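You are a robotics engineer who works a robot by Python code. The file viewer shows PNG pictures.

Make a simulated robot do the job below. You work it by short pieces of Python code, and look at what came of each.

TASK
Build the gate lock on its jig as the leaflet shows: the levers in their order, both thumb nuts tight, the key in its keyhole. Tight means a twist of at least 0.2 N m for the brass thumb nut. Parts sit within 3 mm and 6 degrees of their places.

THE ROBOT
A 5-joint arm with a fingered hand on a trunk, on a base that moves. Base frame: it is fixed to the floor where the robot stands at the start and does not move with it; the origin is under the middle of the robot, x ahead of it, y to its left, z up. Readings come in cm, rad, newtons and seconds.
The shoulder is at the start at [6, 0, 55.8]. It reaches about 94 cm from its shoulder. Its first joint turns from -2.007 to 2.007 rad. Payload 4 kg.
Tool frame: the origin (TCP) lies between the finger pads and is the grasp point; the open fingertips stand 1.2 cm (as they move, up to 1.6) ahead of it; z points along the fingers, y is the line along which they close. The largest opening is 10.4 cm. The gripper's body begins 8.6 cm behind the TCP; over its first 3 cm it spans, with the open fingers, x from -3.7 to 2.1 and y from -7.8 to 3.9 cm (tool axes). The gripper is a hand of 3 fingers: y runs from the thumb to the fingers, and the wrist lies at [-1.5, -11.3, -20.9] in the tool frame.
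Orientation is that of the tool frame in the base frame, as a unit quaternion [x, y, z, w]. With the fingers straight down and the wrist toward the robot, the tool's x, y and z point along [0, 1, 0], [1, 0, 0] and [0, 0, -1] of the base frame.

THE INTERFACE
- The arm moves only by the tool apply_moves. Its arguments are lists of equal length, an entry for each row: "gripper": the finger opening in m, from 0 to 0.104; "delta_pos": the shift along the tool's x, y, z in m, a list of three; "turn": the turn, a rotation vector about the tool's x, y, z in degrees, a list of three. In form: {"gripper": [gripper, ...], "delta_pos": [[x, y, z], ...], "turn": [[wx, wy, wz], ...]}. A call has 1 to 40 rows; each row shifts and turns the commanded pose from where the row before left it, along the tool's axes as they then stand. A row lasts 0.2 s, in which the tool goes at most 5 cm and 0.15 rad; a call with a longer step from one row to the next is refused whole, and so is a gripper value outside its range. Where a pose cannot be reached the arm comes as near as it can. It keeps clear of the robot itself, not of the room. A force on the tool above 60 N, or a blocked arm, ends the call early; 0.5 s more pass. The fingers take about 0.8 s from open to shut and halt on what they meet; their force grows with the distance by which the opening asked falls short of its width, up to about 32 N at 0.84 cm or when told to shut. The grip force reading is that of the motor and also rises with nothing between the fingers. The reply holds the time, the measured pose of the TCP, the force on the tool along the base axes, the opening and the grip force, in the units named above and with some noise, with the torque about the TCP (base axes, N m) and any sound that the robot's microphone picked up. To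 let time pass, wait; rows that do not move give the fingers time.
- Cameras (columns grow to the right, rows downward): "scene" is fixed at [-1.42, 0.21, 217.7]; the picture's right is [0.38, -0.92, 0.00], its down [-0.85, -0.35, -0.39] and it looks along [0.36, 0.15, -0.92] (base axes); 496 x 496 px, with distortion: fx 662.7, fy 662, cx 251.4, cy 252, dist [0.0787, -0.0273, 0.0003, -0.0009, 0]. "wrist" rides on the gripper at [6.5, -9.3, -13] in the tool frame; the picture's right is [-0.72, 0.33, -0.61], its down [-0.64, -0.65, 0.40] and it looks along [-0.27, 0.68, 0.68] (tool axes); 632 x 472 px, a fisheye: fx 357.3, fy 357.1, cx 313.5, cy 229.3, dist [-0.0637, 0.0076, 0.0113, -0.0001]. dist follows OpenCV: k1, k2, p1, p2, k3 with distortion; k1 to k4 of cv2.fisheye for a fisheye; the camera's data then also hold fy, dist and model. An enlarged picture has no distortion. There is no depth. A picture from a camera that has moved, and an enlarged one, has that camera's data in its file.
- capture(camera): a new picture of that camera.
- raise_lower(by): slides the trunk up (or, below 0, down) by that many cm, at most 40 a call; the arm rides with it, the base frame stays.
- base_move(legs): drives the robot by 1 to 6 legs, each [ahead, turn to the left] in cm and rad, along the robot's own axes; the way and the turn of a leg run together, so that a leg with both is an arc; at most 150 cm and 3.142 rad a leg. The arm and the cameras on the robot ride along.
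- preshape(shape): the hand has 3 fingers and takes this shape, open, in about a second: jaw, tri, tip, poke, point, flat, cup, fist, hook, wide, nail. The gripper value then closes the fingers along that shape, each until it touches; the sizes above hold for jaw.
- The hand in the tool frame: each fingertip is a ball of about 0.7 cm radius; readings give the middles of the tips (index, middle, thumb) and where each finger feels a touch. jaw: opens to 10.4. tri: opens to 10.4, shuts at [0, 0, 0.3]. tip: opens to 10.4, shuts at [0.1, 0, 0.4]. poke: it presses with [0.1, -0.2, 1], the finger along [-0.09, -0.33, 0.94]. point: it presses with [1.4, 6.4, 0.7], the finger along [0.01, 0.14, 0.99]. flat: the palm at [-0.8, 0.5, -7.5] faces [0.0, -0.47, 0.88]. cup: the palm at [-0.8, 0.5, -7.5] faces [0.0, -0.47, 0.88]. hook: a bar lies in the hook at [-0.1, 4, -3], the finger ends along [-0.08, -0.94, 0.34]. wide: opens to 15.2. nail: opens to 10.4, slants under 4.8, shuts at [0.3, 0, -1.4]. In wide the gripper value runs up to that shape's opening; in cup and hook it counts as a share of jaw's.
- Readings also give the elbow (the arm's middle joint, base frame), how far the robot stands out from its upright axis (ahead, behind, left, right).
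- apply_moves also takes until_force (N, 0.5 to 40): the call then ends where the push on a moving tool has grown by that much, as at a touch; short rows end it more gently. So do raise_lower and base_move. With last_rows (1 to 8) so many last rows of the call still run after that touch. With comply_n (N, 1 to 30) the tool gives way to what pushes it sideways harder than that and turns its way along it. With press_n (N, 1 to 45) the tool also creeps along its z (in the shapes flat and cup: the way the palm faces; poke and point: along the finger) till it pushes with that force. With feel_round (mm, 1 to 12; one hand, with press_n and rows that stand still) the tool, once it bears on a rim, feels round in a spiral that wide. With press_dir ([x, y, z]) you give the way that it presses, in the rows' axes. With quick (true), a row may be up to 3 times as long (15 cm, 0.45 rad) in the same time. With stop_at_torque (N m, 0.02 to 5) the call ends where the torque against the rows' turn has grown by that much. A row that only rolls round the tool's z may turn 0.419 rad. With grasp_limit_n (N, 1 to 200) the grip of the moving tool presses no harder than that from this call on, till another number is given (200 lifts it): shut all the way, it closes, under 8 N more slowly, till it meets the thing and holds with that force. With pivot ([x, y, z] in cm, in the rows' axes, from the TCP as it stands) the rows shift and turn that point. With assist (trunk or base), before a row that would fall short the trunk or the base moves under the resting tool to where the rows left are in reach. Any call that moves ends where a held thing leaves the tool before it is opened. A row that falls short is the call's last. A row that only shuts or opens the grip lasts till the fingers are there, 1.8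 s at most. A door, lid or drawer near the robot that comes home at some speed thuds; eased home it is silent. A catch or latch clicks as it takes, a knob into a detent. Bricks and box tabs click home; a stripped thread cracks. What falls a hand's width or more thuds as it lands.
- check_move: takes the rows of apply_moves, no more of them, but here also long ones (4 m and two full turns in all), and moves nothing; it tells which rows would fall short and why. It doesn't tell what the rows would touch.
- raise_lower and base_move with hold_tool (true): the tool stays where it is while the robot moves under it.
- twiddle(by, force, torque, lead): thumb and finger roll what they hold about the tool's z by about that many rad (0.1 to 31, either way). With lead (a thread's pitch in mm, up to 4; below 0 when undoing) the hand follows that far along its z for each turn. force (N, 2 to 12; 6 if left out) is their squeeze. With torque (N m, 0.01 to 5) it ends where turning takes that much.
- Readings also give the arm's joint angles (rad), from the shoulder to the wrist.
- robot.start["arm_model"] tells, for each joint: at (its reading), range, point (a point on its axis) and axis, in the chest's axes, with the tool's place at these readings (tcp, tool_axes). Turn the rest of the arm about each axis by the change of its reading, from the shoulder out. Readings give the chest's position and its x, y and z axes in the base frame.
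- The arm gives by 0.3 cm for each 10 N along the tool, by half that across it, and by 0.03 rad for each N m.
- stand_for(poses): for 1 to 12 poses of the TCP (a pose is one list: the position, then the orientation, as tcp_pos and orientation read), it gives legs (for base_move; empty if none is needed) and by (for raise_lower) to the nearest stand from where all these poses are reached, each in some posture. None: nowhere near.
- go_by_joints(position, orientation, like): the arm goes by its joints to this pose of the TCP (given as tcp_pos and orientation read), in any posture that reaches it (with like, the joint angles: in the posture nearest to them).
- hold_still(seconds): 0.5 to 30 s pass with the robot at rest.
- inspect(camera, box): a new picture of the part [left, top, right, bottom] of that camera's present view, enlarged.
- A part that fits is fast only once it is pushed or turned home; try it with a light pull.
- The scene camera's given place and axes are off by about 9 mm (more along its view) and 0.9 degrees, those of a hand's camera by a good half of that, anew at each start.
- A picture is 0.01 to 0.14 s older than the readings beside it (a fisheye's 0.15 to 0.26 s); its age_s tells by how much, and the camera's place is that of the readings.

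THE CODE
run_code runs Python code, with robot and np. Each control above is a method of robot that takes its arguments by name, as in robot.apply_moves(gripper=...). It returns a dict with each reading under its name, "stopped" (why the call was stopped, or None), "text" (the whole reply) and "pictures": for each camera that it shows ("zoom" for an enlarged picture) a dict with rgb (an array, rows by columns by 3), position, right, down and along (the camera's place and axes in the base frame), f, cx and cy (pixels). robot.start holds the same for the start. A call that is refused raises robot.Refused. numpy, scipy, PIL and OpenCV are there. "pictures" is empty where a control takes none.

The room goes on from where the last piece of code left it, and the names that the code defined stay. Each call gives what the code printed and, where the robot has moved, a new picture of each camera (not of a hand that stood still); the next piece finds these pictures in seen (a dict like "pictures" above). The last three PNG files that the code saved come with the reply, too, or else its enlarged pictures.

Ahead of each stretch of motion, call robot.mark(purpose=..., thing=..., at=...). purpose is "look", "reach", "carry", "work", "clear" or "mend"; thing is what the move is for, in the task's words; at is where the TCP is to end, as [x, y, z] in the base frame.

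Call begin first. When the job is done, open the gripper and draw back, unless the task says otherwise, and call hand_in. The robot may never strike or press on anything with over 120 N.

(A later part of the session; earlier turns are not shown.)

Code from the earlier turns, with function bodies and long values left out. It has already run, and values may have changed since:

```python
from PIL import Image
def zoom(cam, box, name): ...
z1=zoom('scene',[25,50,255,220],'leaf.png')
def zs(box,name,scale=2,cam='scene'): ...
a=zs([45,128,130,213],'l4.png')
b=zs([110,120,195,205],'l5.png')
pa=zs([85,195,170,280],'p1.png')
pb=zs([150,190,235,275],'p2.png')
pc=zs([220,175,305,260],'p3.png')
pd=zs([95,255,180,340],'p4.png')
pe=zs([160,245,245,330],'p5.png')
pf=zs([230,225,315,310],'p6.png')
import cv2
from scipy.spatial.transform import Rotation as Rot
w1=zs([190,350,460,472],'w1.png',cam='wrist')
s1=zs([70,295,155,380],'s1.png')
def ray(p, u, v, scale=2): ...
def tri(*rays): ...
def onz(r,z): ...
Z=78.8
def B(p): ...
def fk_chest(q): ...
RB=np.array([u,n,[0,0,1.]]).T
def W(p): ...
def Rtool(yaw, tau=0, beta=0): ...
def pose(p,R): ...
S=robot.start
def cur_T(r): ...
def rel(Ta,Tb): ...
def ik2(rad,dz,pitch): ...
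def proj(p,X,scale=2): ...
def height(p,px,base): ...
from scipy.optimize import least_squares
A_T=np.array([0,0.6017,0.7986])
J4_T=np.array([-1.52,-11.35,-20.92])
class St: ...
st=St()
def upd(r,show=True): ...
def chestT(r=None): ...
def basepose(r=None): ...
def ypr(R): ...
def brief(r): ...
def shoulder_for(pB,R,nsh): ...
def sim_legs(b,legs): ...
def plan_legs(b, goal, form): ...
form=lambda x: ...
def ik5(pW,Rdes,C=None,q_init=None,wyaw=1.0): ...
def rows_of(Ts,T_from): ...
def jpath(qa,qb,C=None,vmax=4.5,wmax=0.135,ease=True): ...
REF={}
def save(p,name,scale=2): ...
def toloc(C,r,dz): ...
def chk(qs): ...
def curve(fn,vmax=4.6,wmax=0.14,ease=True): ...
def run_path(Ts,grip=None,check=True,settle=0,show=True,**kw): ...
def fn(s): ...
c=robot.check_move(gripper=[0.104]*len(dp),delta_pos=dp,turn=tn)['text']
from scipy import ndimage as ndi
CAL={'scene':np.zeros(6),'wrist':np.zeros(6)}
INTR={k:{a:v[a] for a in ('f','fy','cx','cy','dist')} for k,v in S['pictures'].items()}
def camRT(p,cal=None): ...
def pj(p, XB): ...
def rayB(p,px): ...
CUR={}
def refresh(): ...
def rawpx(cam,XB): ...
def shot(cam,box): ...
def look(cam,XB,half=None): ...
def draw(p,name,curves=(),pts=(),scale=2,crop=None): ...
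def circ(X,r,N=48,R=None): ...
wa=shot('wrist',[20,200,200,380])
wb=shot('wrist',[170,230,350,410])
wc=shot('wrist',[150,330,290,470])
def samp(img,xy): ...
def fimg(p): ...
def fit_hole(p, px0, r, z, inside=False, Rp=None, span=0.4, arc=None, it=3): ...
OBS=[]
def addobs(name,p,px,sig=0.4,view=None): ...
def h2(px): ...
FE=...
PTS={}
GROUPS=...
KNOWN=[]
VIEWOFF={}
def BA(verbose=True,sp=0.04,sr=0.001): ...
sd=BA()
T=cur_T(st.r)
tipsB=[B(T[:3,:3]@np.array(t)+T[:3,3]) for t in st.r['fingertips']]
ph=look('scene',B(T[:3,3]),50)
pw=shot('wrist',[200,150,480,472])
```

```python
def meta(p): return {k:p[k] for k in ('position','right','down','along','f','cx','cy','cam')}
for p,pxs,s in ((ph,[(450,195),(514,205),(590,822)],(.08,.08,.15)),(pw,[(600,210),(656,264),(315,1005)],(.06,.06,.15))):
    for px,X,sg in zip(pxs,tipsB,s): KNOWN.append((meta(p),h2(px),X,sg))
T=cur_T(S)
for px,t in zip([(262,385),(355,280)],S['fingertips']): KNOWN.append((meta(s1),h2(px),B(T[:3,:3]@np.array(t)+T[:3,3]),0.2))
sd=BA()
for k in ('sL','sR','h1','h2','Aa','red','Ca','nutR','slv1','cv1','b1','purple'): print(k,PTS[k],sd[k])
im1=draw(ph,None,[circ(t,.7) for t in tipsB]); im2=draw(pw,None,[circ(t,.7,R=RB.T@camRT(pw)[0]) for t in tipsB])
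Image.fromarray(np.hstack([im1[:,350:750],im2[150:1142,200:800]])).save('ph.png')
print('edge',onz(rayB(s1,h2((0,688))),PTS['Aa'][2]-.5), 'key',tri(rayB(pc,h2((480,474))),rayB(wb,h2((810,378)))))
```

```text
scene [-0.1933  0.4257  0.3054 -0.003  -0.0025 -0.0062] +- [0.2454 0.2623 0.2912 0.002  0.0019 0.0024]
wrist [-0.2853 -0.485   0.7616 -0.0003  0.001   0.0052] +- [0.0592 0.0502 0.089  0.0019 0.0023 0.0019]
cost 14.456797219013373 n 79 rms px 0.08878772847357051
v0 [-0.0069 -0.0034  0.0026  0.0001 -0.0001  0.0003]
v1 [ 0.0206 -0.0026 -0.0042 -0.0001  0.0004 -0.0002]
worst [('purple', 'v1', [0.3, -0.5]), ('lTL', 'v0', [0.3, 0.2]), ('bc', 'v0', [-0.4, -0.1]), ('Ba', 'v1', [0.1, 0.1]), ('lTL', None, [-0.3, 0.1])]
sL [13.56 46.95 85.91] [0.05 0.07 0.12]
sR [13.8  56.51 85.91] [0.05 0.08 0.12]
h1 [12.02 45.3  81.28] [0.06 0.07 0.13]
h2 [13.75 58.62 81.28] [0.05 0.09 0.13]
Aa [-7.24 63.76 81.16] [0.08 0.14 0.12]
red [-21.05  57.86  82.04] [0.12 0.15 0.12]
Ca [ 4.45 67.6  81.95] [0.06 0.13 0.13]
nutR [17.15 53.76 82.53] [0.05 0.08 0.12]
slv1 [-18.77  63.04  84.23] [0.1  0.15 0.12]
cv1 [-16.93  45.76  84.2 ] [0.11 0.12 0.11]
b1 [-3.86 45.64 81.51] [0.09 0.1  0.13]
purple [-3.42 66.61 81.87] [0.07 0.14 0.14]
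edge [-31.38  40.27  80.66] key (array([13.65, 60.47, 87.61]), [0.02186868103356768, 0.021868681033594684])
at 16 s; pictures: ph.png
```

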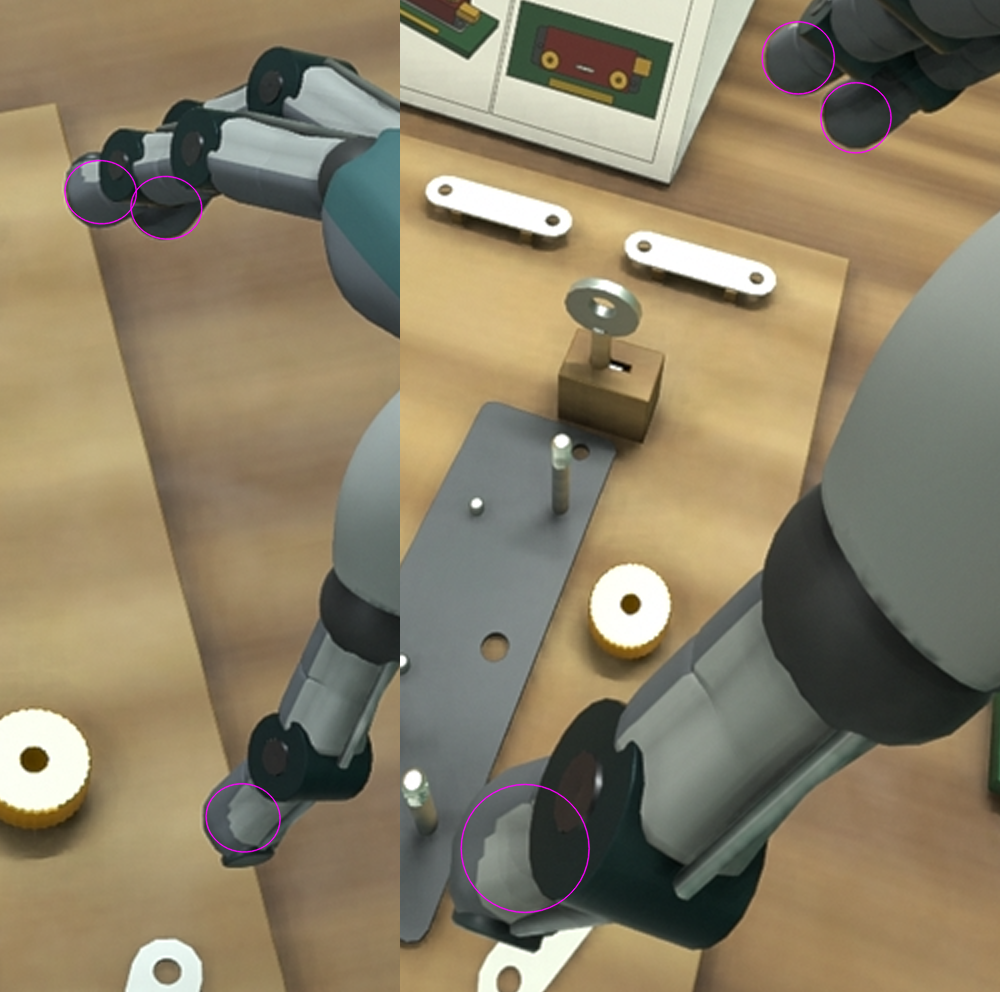

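```python
from scipy.optimize import brentq
def shoulderB(C=None):
    C=chestT() if C is None else C; return B(C[:3,:3]@np.array([6,0,0.])+C[:3,3])
def planeerr(pB,R,C=None):
    j=B(W(pB)+R@J4_T)-shoulderB(C); a=B(R@A_T); return (j[0]*a[1]-j[1]*a[0])/np.hypot(*j[:2])
def TB(pB,R):
    T=np.eye(4); T[:3,:3]=R; T[:3,3]=W(pB); return T
def pose_tau(pB,yaw,beta=0,t0=0,w=25):
    tau=brentq(lambda t:planeerr(pB,Rtool(yaw,t,beta)),t0-w,t0+w); return TB(pB,Rtool(yaw,tau,beta))
def Tnow():
    return cur_T(st.r)
def line(Ta,Tb,vmax=4.5,wmax=0.13,ease=True):
    rv=Rot.from_matrix(Ta[:3,:3].T@Tb[:3,:3]).as_rotvec()
    def fn(s):
        T=np.eye(4); T[:3,:3]=Ta[:3,:3]@Rot.from_rotvec(rv*s).as_matrix(); T[:3,3]=Ta[:3,3]+(Tb[:3,3]-Ta[:3,3])*s; return T
    return curve(fn,vmax,wmax,ease)
def grasp_plate():
    d=PTS['sR']-PTS['sL']; yaw=np.degrees(np.arctan2(-d[0],d[1]))+1.07
    mid=(PTS['sR']+PTS['sL'])/2; mid[2]-=1.65
    R=pose_tau(mid,yaw,t0=35)[:3,:3]
    p=mid-B(R@np.array([-0.165,0.15,0.2])); return p,yaw
p,yaw=grasp_plate(); Tg=pose_tau(p,yaw,t0=35); print(p,ypr(Tg[:3,:3]))
Tp=pose_tau(p+[1.2,0,5.5],yaw,t0=35)
run_path(line(Tnow(),Tp,3.5),0.11,settle=1); print('target',B(Tp[:3,3]),ypr(Tp[:3,:3]))
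RAD={k:(v[0],v[2]) for k,v in FE.items()}
def autoobs(view,names,cam='wrist',minq=0.75,sig=0.4,dbg=False):
    refresh(); got=[]
    for k in names:
        R,o=camRT(CUR[cam]); d=(W(PTS[k])-o)@R
        if d[2]<=0: continue
        c=rawpx(cam,PTS[k]); w,h=(496,496) if cam=='scene' else (632,472)
        if not(12<c[0]<w-12 and 12<c[1]<h-12): continue
        p=look(cam,PTS[k]); x0=pj(p,PTS[k]); r,ins=RAD[k]
        if not(30<x0[0]<p['rgb'].shape[1]-30 and 30<x0[1]<p['rgb'].shape[0]-30): continue
        f=fit_hole(p,x0,r*1.06,PTS[k][2],ins,span=0.5,it=4)
        ok=f is not None and f[3]>=minq and 0.9<f[1]/r<1.2
        if dbg and f is not None: print(k,ok,f[0]-x0,np.round(f[1:],3))
        if ok: addobs(k,p,f[0],sig,view); got.append(k)
    return got
print(autoobs('v2',list(FE),dbg=True))
```

```text
[13.65 51.58 84.52] [-0.36 33.47  0.  ]
t 17.6 tcpB [14.62 51.49 89.9 ] ytb [-0.57 32.25  0.5 ] F [-0.61  0.17 -0.2 ] w 11.09 gf 0.0 base [45.02  4.42] 21.96 stop None
    fingertips: [[0.65, 6.08, 0.12], [-1.13, 6.2, 0.18], [-0.05, -6.2, 0.0]] | joints allow a turn about the tool's z of: [0.0, 0.0]
target [14.85 51.58 90.02] [-0.36 32.19  0.  ]
red False [ 0.89 -2.59] [0.53 0.02 0.28]
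green True [-1.57  6.07] [0.31 0.01 0.95]
yellow True [-1.86  8.93] [0.31 0.   0.95]
orange True [-2.3   8.24] [0.31 0.   0.97]
purple False [-3.29  4.11] [0.33 0.03 0.45]
Aa False [ 1.36 -4.46] [0.38 0.03 0.23]
Ab False [-1.04  2.28] [0.28 0.02 0.23]
Ba False [ 0.61 -3.83] [0.42 0.05 0.25]
Bb True [-2.58  8.79] [0.31 0.   1.  ]
Ca False [-4.67 -4.28] [0.42 0.04 0.28]
Cb True [-3.01  9.37] [0.31 0.   0.95]
Da False [ 3.62 -5.94] [0.32 0.02 0.45]
Db False [-0.5  -0.48] [0.84 0.03 0.45]
h1 True [-2.57  9.54] [0.32 0.   1.  ]
h2 False [  4.82 -10.52] [0.62 0.02 0.53]
kh True [-2.78 10.18] [0.43 0.   1.  ]
nutR False [-2.66 11.74] [0.33 0.01 0.65]
nutL True [-1.21  6.23] [0.33 0.   0.9 ]
slv1 False [-0.67  2.3 ] [0.49 0.04 0.38]
slv2 False [4.92 3.27] [0.53 0.04 0.38]
b1 True [-1.82  6.37] [0.33 0.01 0.75]
b2 True [-1.51  7.34] [0.33 0.01 0.9 ]
sL True [-3.23 12.21] [0.2 0.  1. ]
sR False [-3.58  0.95] [0.08 0.01 0.33]
pv False [-0.58  0.2 ] [0.07 0.   0.5 ]
['green', 'yellow', 'orange', 'Bb', 'Cb', 'h1', 'kh', 'nutL', 'b1', 'b2', 'sL']
at 18 s; pictures: scene, wrist, 103_zoom.png, 104_zoom.png, 105_zoom.png
```

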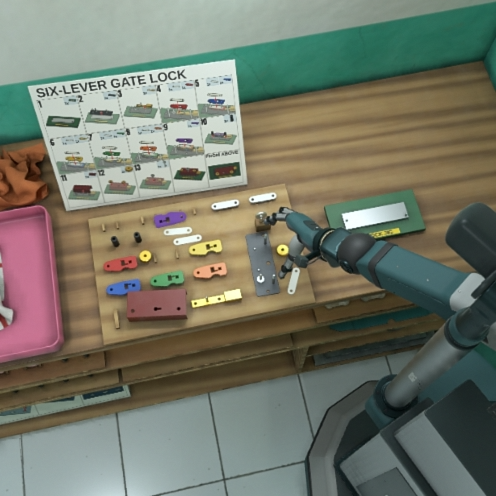

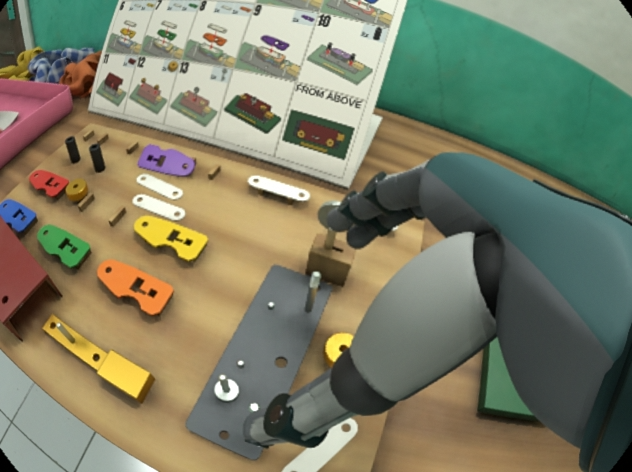

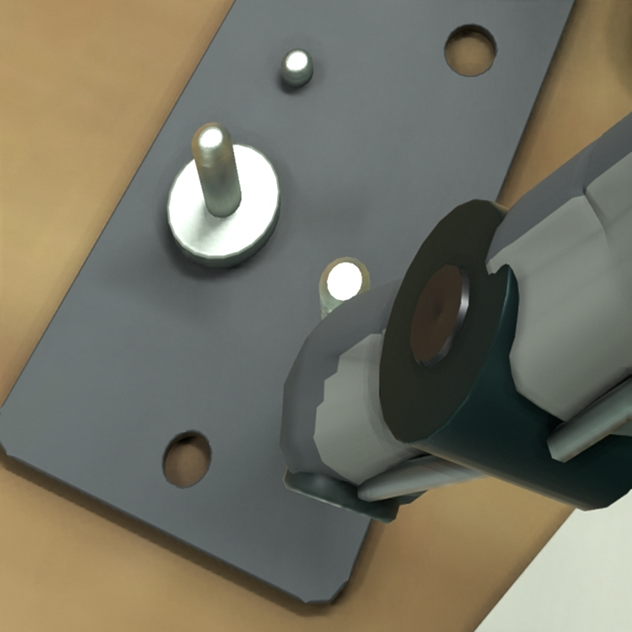

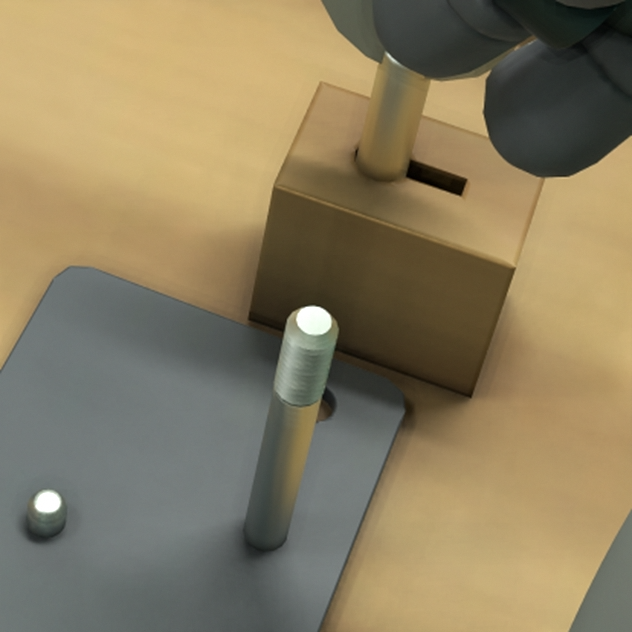

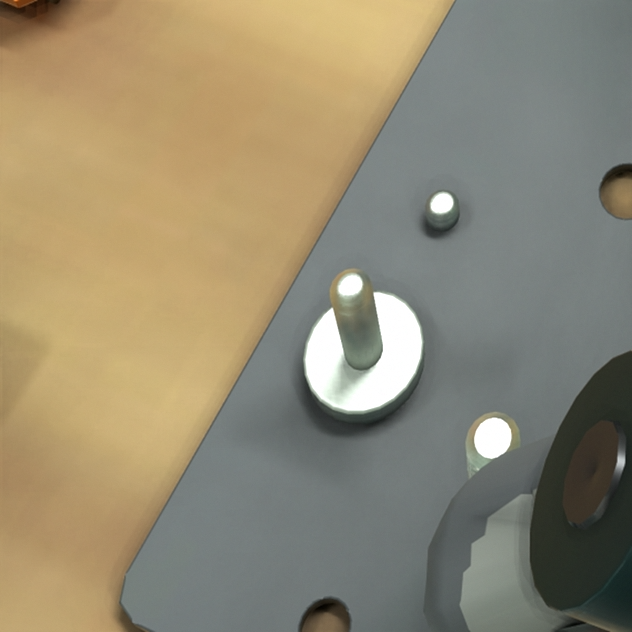

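```python
for i in range(5):
    r=robot.capture(camera='wrist'); p=r['pictures']['wrist']
    with np.printoptions(precision=4): print(r.get('time'),r.get('tcp_pos'),r.get('orientation'),r.get('joint angles'),p['position'],p['along'],p['right'],r.get('chest position'))
print(r['text'])
```

```text
None None None None [ 43.83  10.48 104.47] [ 0.4859  0.49   -0.7238] [ 0.7943 -0.5931  0.1316] None
None None None None [ 43.83  10.48 104.47] [ 0.4859  0.49   -0.7238] [ 0.7943 -0.5931  0.1316] None
None None None None [ 43.83  10.48 104.47] [ 0.4859  0.49   -0.7238] [ 0.7943 -0.5931  0.1316] None
None None None None [ 43.83  10.48 104.47] [ 0.4859  0.49   -0.7238] [ 0.7943 -0.5931  0.1316] None
None None None None [ 43.83  10.48 104.47] [ 0.4859  0.49   -0.7238] [ 0.7943 -0.5931  0.1316] None
taken
at 18 s; pictures: none, as the robot has not moved
```

```python
def camT(p):
    T=np.eye(4); R,o=camRT(dict(p,cam='wrist'),np.zeros(6)); T[:3,:3]=R; T[:3,3]=o; return T
def six(T): return np.r_[T[:3,3],np.degrees(Rot.from_matrix(T[:3,:3]).as_rotvec())]
def show6(T): return np.r_[B(T[:3,3]),ypr(T[:3,:3])]
with np.printoptions(precision=3):
    for nm,r,p in (('start',S,S['pictures']['wrist']),('v1',st.log[-2],wa),('v2',st.r,CUR['wrist'])):
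        print(nm,six(np.linalg.inv(cur_T(r))@camT(p)),six(np.linalg.inv(chestT(r)@fk_chest(r['joint angles']))@camT(p)))
    for i in range(4):
        r=upd(robot.hold_still(seconds=0.5),False); p=robot.capture(camera='wrist')['pictures']['wrist']
        print(show6(cur_T(r)),show6(chestT(r)@fk_chest(r['joint angles'])),p['position'],p['along'],r['joint angles'],r['contact_force'])
p=look('wrist',PTS['kh']); print(fit_hole(p,pj(p,PTS['kh']),.44,PTS['kh'][2],span=.5)[0]-pj(p,PTS['kh']))
```

```text
start [  6.384  -9.422 -13.234 -38.906  47.888 134.399] [  6.451  -9.418 -12.968 -38.846  47.79  134.492]
v1 [  6.436  -9.324 -13.007 -38.99   47.996 134.632] [  6.414  -9.361 -13.097 -38.86   48.066 134.446]
v2 [  6.362  -9.522 -13.117 -38.774  47.806 134.368] [  6.419  -9.574 -12.987 -38.82   47.801 134.335]
[14.641 51.484 89.92  -0.573 32.251  0.495] [14.735 51.53  89.984 -0.575 32.299  0.506] [ 43.84  10.46 104.5 ] [ 0.486  0.49  -0.724] [-1.799, 0.157, 0.0, 1.977, 0.0, 0.185, 0.817] [-0.1, 0.3, 0.8]
[14.641 51.484 89.93  -0.573 32.251  0.495] [14.726 51.535 89.984 -0.575 32.299  0.506] [ 43.84  10.46 104.5 ] [ 0.486  0.49  -0.724] [-1.799, 0.157, 0.0, 1.977, 0.0, 0.185, 0.817] [-0.3, 0.5, -1.4]
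[14.641 51.484 89.93  -0.573 32.251  0.495] [14.726 51.535 89.984 -0.575 32.299  0.506] [ 43.84  10.46 104.5 ] [ 0.486  0.49  -0.724] [-1.799, 0.157, 0.0, 1.977, 0.0, 0.185, 0.817] [-0.2, 0.3, -0.1]
[14.641 51.484 89.93  -0.573 32.251  0.495] [14.726 51.535 89.984 -0.575 32.299  0.506] [ 43.84  10.46 104.5 ] [ 0.486  0.49  -0.724] [-1.799, 0.157, 0.0, 1.977, 0.0, 0.185, 0.817] [-0.2, 0.5, -0.6]
[-1.55 14.38]
at 20 s; pictures: scene, wrist, 120_zoom.png
```

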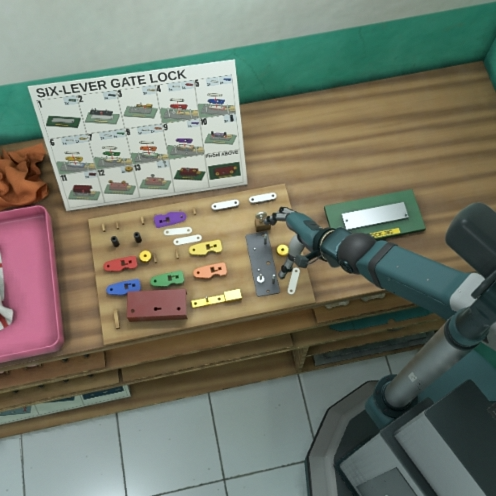

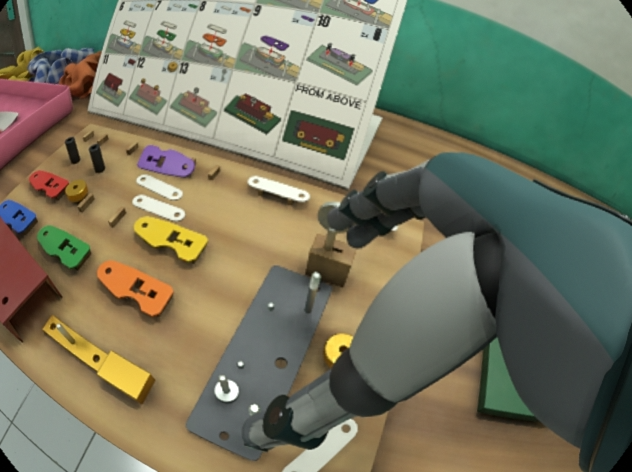

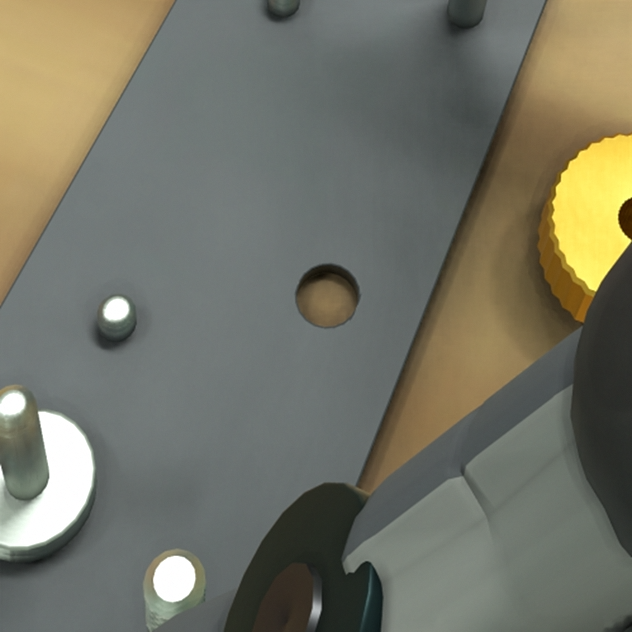

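```python
OBS[:]=[o for o in OBS if o[4]!='v2']
def autoobs(view,names,cam='wrist',minq=0.75,sig=0.4,dbg=False,shift=(0,0),fresh=True):
    if fresh: refresh()
    got=[]
    for k in names:
        R,o=camRT(CUR[cam]); d=(W(PTS[k])-o)@R
        if d[2]<=0: continue
        c=rawpx(cam,PTS[k]); w,h=(496,496) if cam=='scene' else (632,472)
        if not(12<c[0]<w-12 and 12<c[1]<h-12): continue
        p=look(cam,PTS[k]); x0=pj(p,PTS[k]); r,ins=RAD[k]
        if not(30<x0[0]<p['rgb'].shape[1]-30 and 30<x0[1]<p['rgb'].shape[0]-30): continue
        best=None
        for dx,dy in ((0,0),(0,6),(0,-6),(6,0),(-6,0),(6,6),(-6,6),(6,-6),(-6,-6),(0,12),(0,-12),(12,0),(-12,0)):
            f=fit_hole(p,x0+shift+[dx,dy],r*1.03,PTS[k][2],ins,span=0.5,it=4)
            if f is not None and 0.88<f[1]/r<1.15 and (best is None or f[3]>best[3]): best=f
            if best is not None and best[3]>0.85: break
        f=best; ok=f is not None and f[3]>=minq
        if dbg and f is not None: print(k,ok,f[0]-x0,np.round(f[1:],3))
        if ok: addobs(k,p,f[0],sig,view); got.append(k)
    return got
print(autoobs('v2',list(FE),dbg=True,shift=np.array([-1,11])))
import inspect as _i
sd=BA(sp=0.07,sr=0.002)
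for k in ('sL','sR','h1','h2','Aa','red','Ca','nutR','slv1','cv1','b1','purple'): print(k,PTS[k],sd[k])
draw(CUR['scene'],'x.png',scale=1);
```

```text
red True [-1.73  6.72] [0.31 0.01 0.82]
green True [-2.1   8.22] [0.31 0.01 0.88]
yellow True [-1.9  11.55] [0.31 0.   1.  ]
orange True [-2.42 11.  ] [0.31 0.   0.97]
purple False [-4.89 13.68] [0.28 0.01 0.65]
Aa True [-1.7   9.38] [0.31 0.   0.97]
Ab True [-2.41 10.35] [0.31 0.   1.  ]
Ba True [-1.75 10.19] [0.31 0.   0.93]
Bb True [-1.86 11.81] [0.31 0.   1.  ]
Ca True [-2.32 11.39] [0.31 0.   0.97]
Cb True [-2.22 11.8 ] [0.31 0.   1.  ]
Da False [ 3.18 -5.52] [0.3  0.01 0.5 ]
h1 True [-1.4  14.25] [0.32 0.   1.  ]
h2 False [-13.5   -3.83] [0.36 0.03 0.45]
kh True [-1.55 14.39] [0.43 0.   1.  ]
nutR False [ 0.28 16.91] [0.35 0.02 0.62]
nutL True [-1.6   7.88] [0.33 0.   0.97]
slv1 True [-1.82  6.22] [0.35 0.01 0.88]
slv2 True [-1.92  7.35] [0.34 0.   0.9 ]
b1 True [-1.56  8.47] [0.33 0.01 0.8 ]
b2 True [-1.5  10.25] [0.33 0.01 0.9 ]
sL True [-1.95 17.57] [0.2 0.  1. ]
sR True [-2.06 17.98] [0.2 0.  1. ]
pv True [-1.62 16.44] [0.13 0.01 0.9 ]
['red', 'green', 'yellow', 'orange', 'Aa', 'Ab', 'Ba', 'Bb', 'Ca', 'Cb', 'h1', 'kh', 'nutL', 'slv1', 'slv2', 'b1', 'b2', 'sL', 'sR', 'pv']
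scene [-0.2388  0.3329  0.0849 -0.004  -0.0021 -0.0074] +- [0.217  0.2434 0.3052 0.0019 0.0016 0.0024]
wrist [-0.2503 -0.5156  0.7843 -0.0014 -0.0006  0.0053] +- [0.0561 0.048  0.1029 0.0018 0.0023 0.002 ]
cost 21.761575297052083 n 119 rms px 0.09376624768564634
v0 [-0.0166 -0.0032 -0.0049 -0.0002 -0.0003  0.0011]
v1 [ 0.0407  0.046  -0.0136 -0.0001  0.0007 -0.001 ]
v2 [ 0.0216 -0.0914  0.0188  0.0008  0.0006  0.0004]
worst [('purple', 'v1', [0.3, -0.5]), ('Ba', 'v1', [0.2, 0.1]), ('Ab', 'v2', [0.1, 0.2]), ('kh', 'v1', [-0.1, -0.2]), ('kh', 'v2', [0.0, 0.2])]
sL [13.59 46.93 85.79] [0.05 0.08 0.12]
sR [13.82 56.52 85.78] [0.05 0.09 0.12]
h1 [12.05 45.27 81.18] [0.06 0.08 0.13]
h2 [13.77 58.61 81.18] [0.05 0.1  0.13]
Aa [-7.27 63.74 81.03] [0.08 0.13 0.13]
red [-21.1   57.81  81.93] [0.11 0.15 0.13]
Ca [ 4.44 67.6  81.84] [0.06 0.12 0.13]
nutR [17.18 53.76 82.41] [0.05 0.08 0.13]
slv1 [-18.82  63.01  84.12] [0.1  0.15 0.12]
cv1 [-16.96  45.7   84.11] [0.1  0.12 0.13]
b1 [-3.86 45.59 81.4 ] [0.08 0.1  0.13]
purple [-3.45 66.6  81.75] [0.07 0.13 0.15]
at 20 s; pictures: x.png
```

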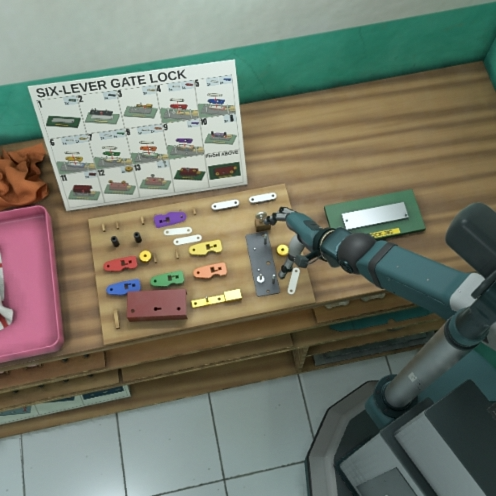

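```python
def vec2T(c):
    T=np.eye(4); T[:3,:3]=Rot.from_rotvec(c[3:]).as_matrix(); T[:3,3]=c[:3]; return T
TNOM=np.eye(4); TNOM[:3,3]=[6.45,-9.37,-13.04]; TNOM[:3,:3]=Rot.from_rotvec(np.radians([-38.87,47.89,134.45])).as_matrix()
def tool_from_view(p,off=np.zeros(6)):
    return camT(p)@vec2T(CAL['wrist']+off)@np.linalg.inv(TNOM@vec2T(CAL['wrist']))
def Tfk(r=None):
    r=r or st.r; return chestT(r)@fk_chest(r['joint angles'])
def Test():
    # feasible orientation from the joints, position averaged over the three readings
    T=Tfk(); p=robot.capture(camera='wrist')['pictures']['wrist']
    T[:3,3]=(T[:3,3]+cur_T(st.r)[:3,3]+tool_from_view(p)[:3,3])/3; return T
Tv=tool_from_view(CUR['wrist'],VIEWOFF['v2']); print(show6(Tv),show6(Test()))
T0_=Test(); T0_[:3,3]=(T0_[:3,3]+Tv[:3,3])/2
p,yaw=grasp_plate(); Tg=pose_tau(p,yaw,t0=35); print(show6(Tg))
Tm=pose_tau(p+[0.3,0,2.5],yaw,t0=35)
Ts=line(T0_,Tm,1.6,ease=False)+line(Tm,Tg,0.9,ease=False)[1:]
run_path(Ts,0.11,settle=2,until_force=6); print('target',show6(Tg),'est',show6(Test()))
refresh()
pw=shot('wrist',[190,170,450,472]); save(pw,'pw.png',1); ph=look('scene',p); save(ph,'ph.png')
```

```text
[14.72 51.42 90.01 -0.48 32.27  0.45] [14.7  51.45 89.95 -0.58 32.3   0.51]
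[13.68 51.58 84.39 -0.32 33.41  0.  ]
t 22.5 tcpB [13.8  51.56 84.48] ytb [-0.17 33.22  0.08] F [0.57 0.82 0.5 ] w 11.1 gf 0.0 base [45.02  4.42] 21.96 stop None
    mean force: [-0.37, -0.06, -0.32] | fingertips: [[0.65, 6.08, 0.12], [-1.13, 6.2, 0.18], [0.03, -6.3, -0.02]] | joints allow a turn about the tool's z of: [0.0, 0.0]
target [13.68 51.58 84.39 -0.32 33.41  0.  ] est [13.74 51.63 84.49 -0.1  33.04 -0.02]
at 23 s; pictures: scene, wrist, pw.png, ph.png
```

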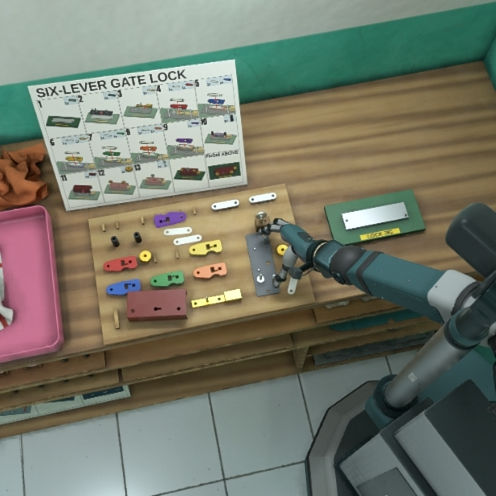

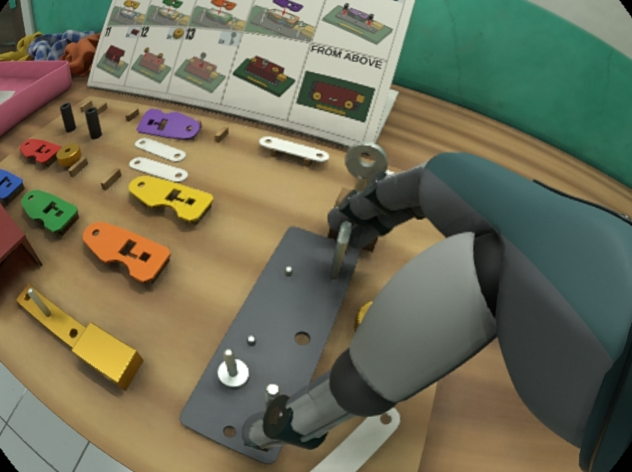

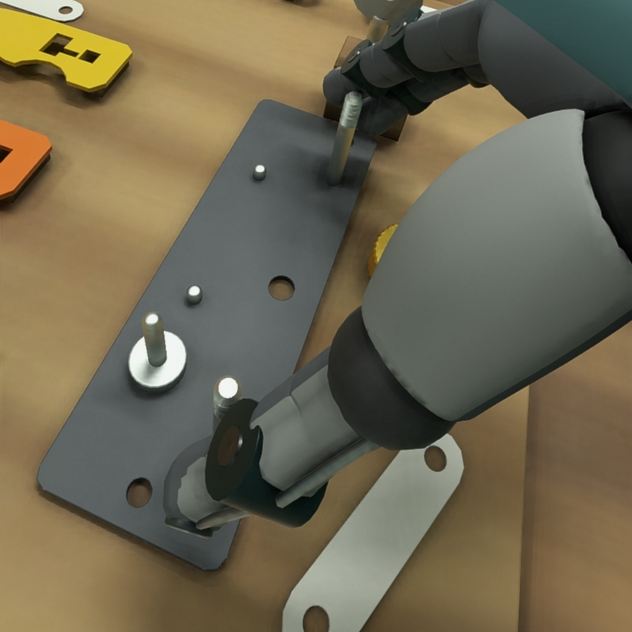

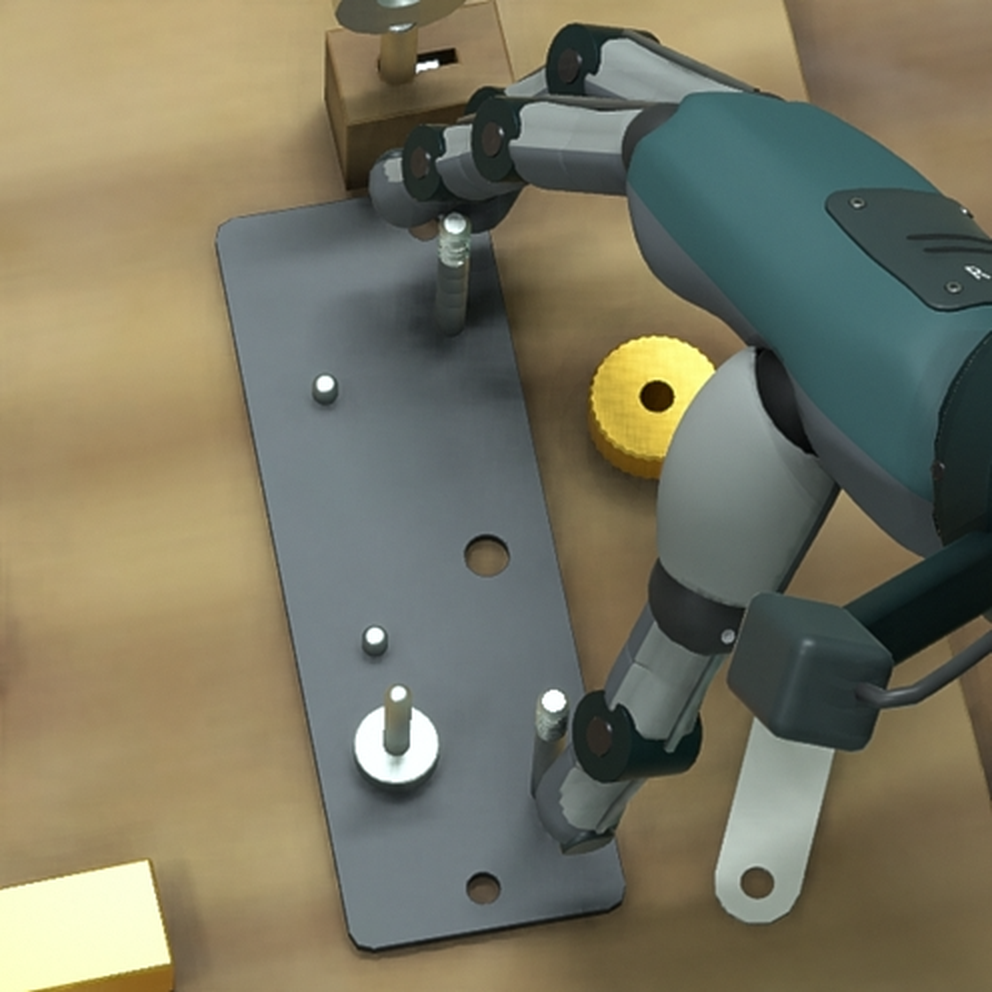

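```python
print(autoobs('v3',list(FE)))
sd=BA(sp=0.07,sr=0.002)
Tv=tool_from_view(CUR['wrist'],VIEWOFF['v3']); print(show6(Tv))
def tipsof(T,r=None): return [B(T[:3,:3]@np.array(t)+T[:3,3]) for t in (r or st.r)['fingertips']]
tb=tipsof(Tv); print(tb,PTS['sL'],PTS['sR'])
def sph(p,X,r=.7): return circ(X,r,R=RB.T@Rot.align_vectors([W(X)-camRT(p)[1]],[[0,0,1]])[0].as_matrix())
cur=lambda p:[sph(p,t) for t in tb]+[circ([*PTS[k][:2],tb[2][2]],.3) for k in ('sL','sR')]
draw(ph,'ph.png',cur(ph)); draw(pw,'pw.png',cur(pw));
```

```text
['red', 'green', 'yellow', 'orange', 'Aa', 'Ab', 'Ba', 'Bb', 'Ca', 'Cb', 'h1', 'kh', 'nutL', 'slv1', 'slv2', 'b2', 'sL', 'sR']
scene [-0.2379  0.3689  0.0887 -0.0037 -0.0021 -0.0073] +- [0.2033 0.2254 0.2883 0.0017 0.0015 0.0023]
wrist [-0.258  -0.512   0.7789 -0.0012 -0.0002  0.0054] +- [0.0522 0.0444 0.1011 0.0016 0.0021 0.0019]
cost 30.234389881281537 n 155 rms px 0.11699227641607994
v0 [-0.0171 -0.002  -0.0053 -0.0003 -0.0004  0.0011]
v1 [ 0.0403  0.0395 -0.0096 -0.0003  0.0006 -0.001 ]
v2 [ 0.0253 -0.1005  0.0262  0.0006  0.0005  0.0004]
v3 [-0.0025  0.0142 -0.0121  0.0004  0.0004 -0.    ]
worst [('Bb', 'v2', [-0.4, -0.3]), ('Bb', 'v3', [0.4, 0.3]), ('green', 'v2', [0.3, 0.3]), ('Ca', 'v2', [0.2, 0.2]), ('purple', 'v1', [0.4, -0.5])]
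[13.72 51.64 84.55 -0.11 33.1  -0.1 ]
[array([13.12, 57.72, 84.81]), array([14.58, 57.84, 83.79]), array([13.7 , 45.34, 84.57])] [13.59 46.94 85.79] [13.82 56.52 85.79]
at 23 s; pictures: ph.png, pw.png
```

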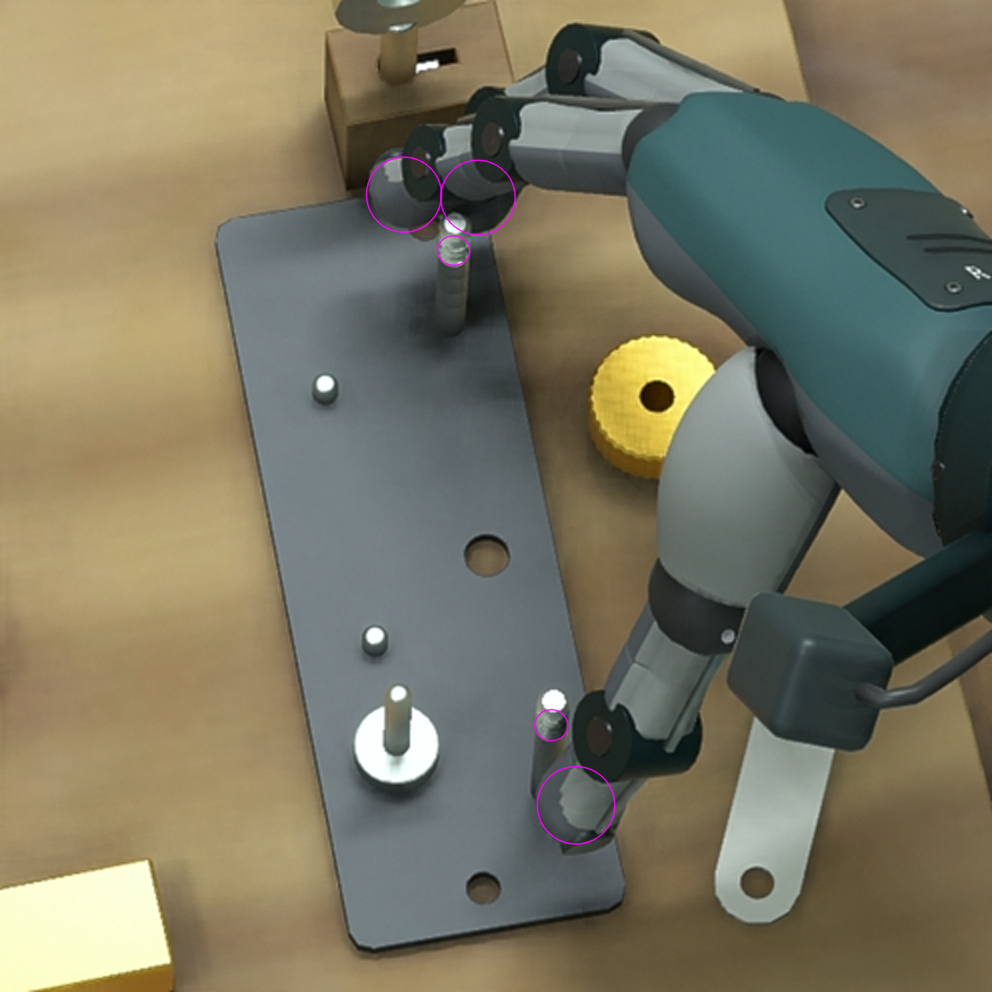

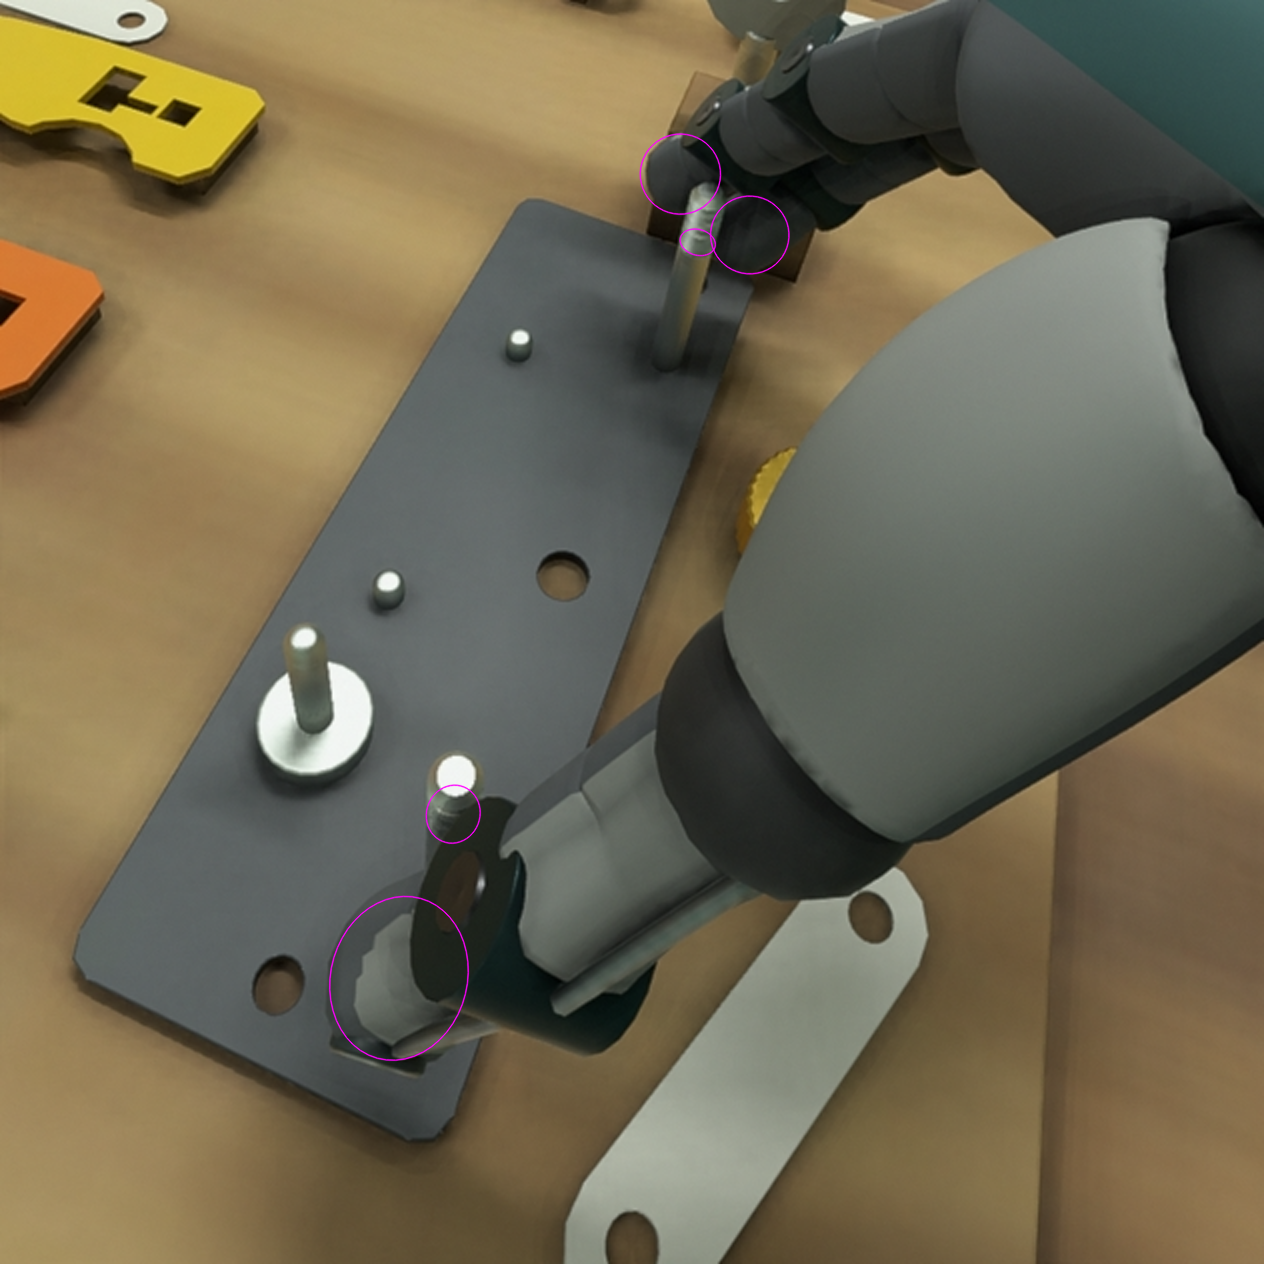

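```python
def grip(w,n=1,**kw):
    r=robot.apply_moves(gripper=[float(w)]*n,delta_pos=[[0,0,0]]*n,turn=[[0,0,0]]*n,**kw); st.grip=w; return upd(r)
def shifted(T,d): 
    T2=T.copy(); T2[:3,3]+=W(d); return T2
grip(0.088,2,grasp_limit_n=15)
robot.mark(purpose='carry',thing='lock plate',at=list(map(float,W([40,56,86.5]))))
T=Test(); run_path(line(T,shifted(T,[0,0,2]),0.7,ease=False),settle=3)
refresh()
pw=shot('wrist',[170,170,450,472]); save(pw,'pw.png'); ph=look('scene',p); save(ph,'ph.png')
```

```text
t 24.3 tcpB [13.79 51.56 84.49] ytb [-0.17 33.22  0.08] F [ 0.36 -0.    0.3 ] w 8.69 gf 0.0 base [45.02  4.42] 21.97 stop stopped in row 2: the held thing left the tool; the commanded pose is now the measured one
    mean force: [0.4, -0.3, 0.67] | fingertips: [[0.63, 5.23, 0.49], [-1.08, 5.14, 0.44], [0.06, -5.06, 0.27]] | joints allow a turn about the tool's z of: [0.0, 0.0] | stopped in row 2: the held thing left the tool; the commanded pose is now the measured one
t 25.6 tcpB [13.68 51.61 86.54] ytb [-0.17 33.22  0.08] F [ 0.37  0.36 -0.2 ] w 8.69 gf 0.1 base [45.02  4.42] 21.96 stop None
    mean force: [0.11, 0.02, -0.21] | fingertips: [[0.57, 5.1, 0.34], [-1.08, 5.14, 0.44], [0.02, -5.23, 0.36]] | joints allow a turn about the tool's z of: [0.0, 0.0]
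at 26 s; pictures: scene, wrist, pw.png, ph.png
```

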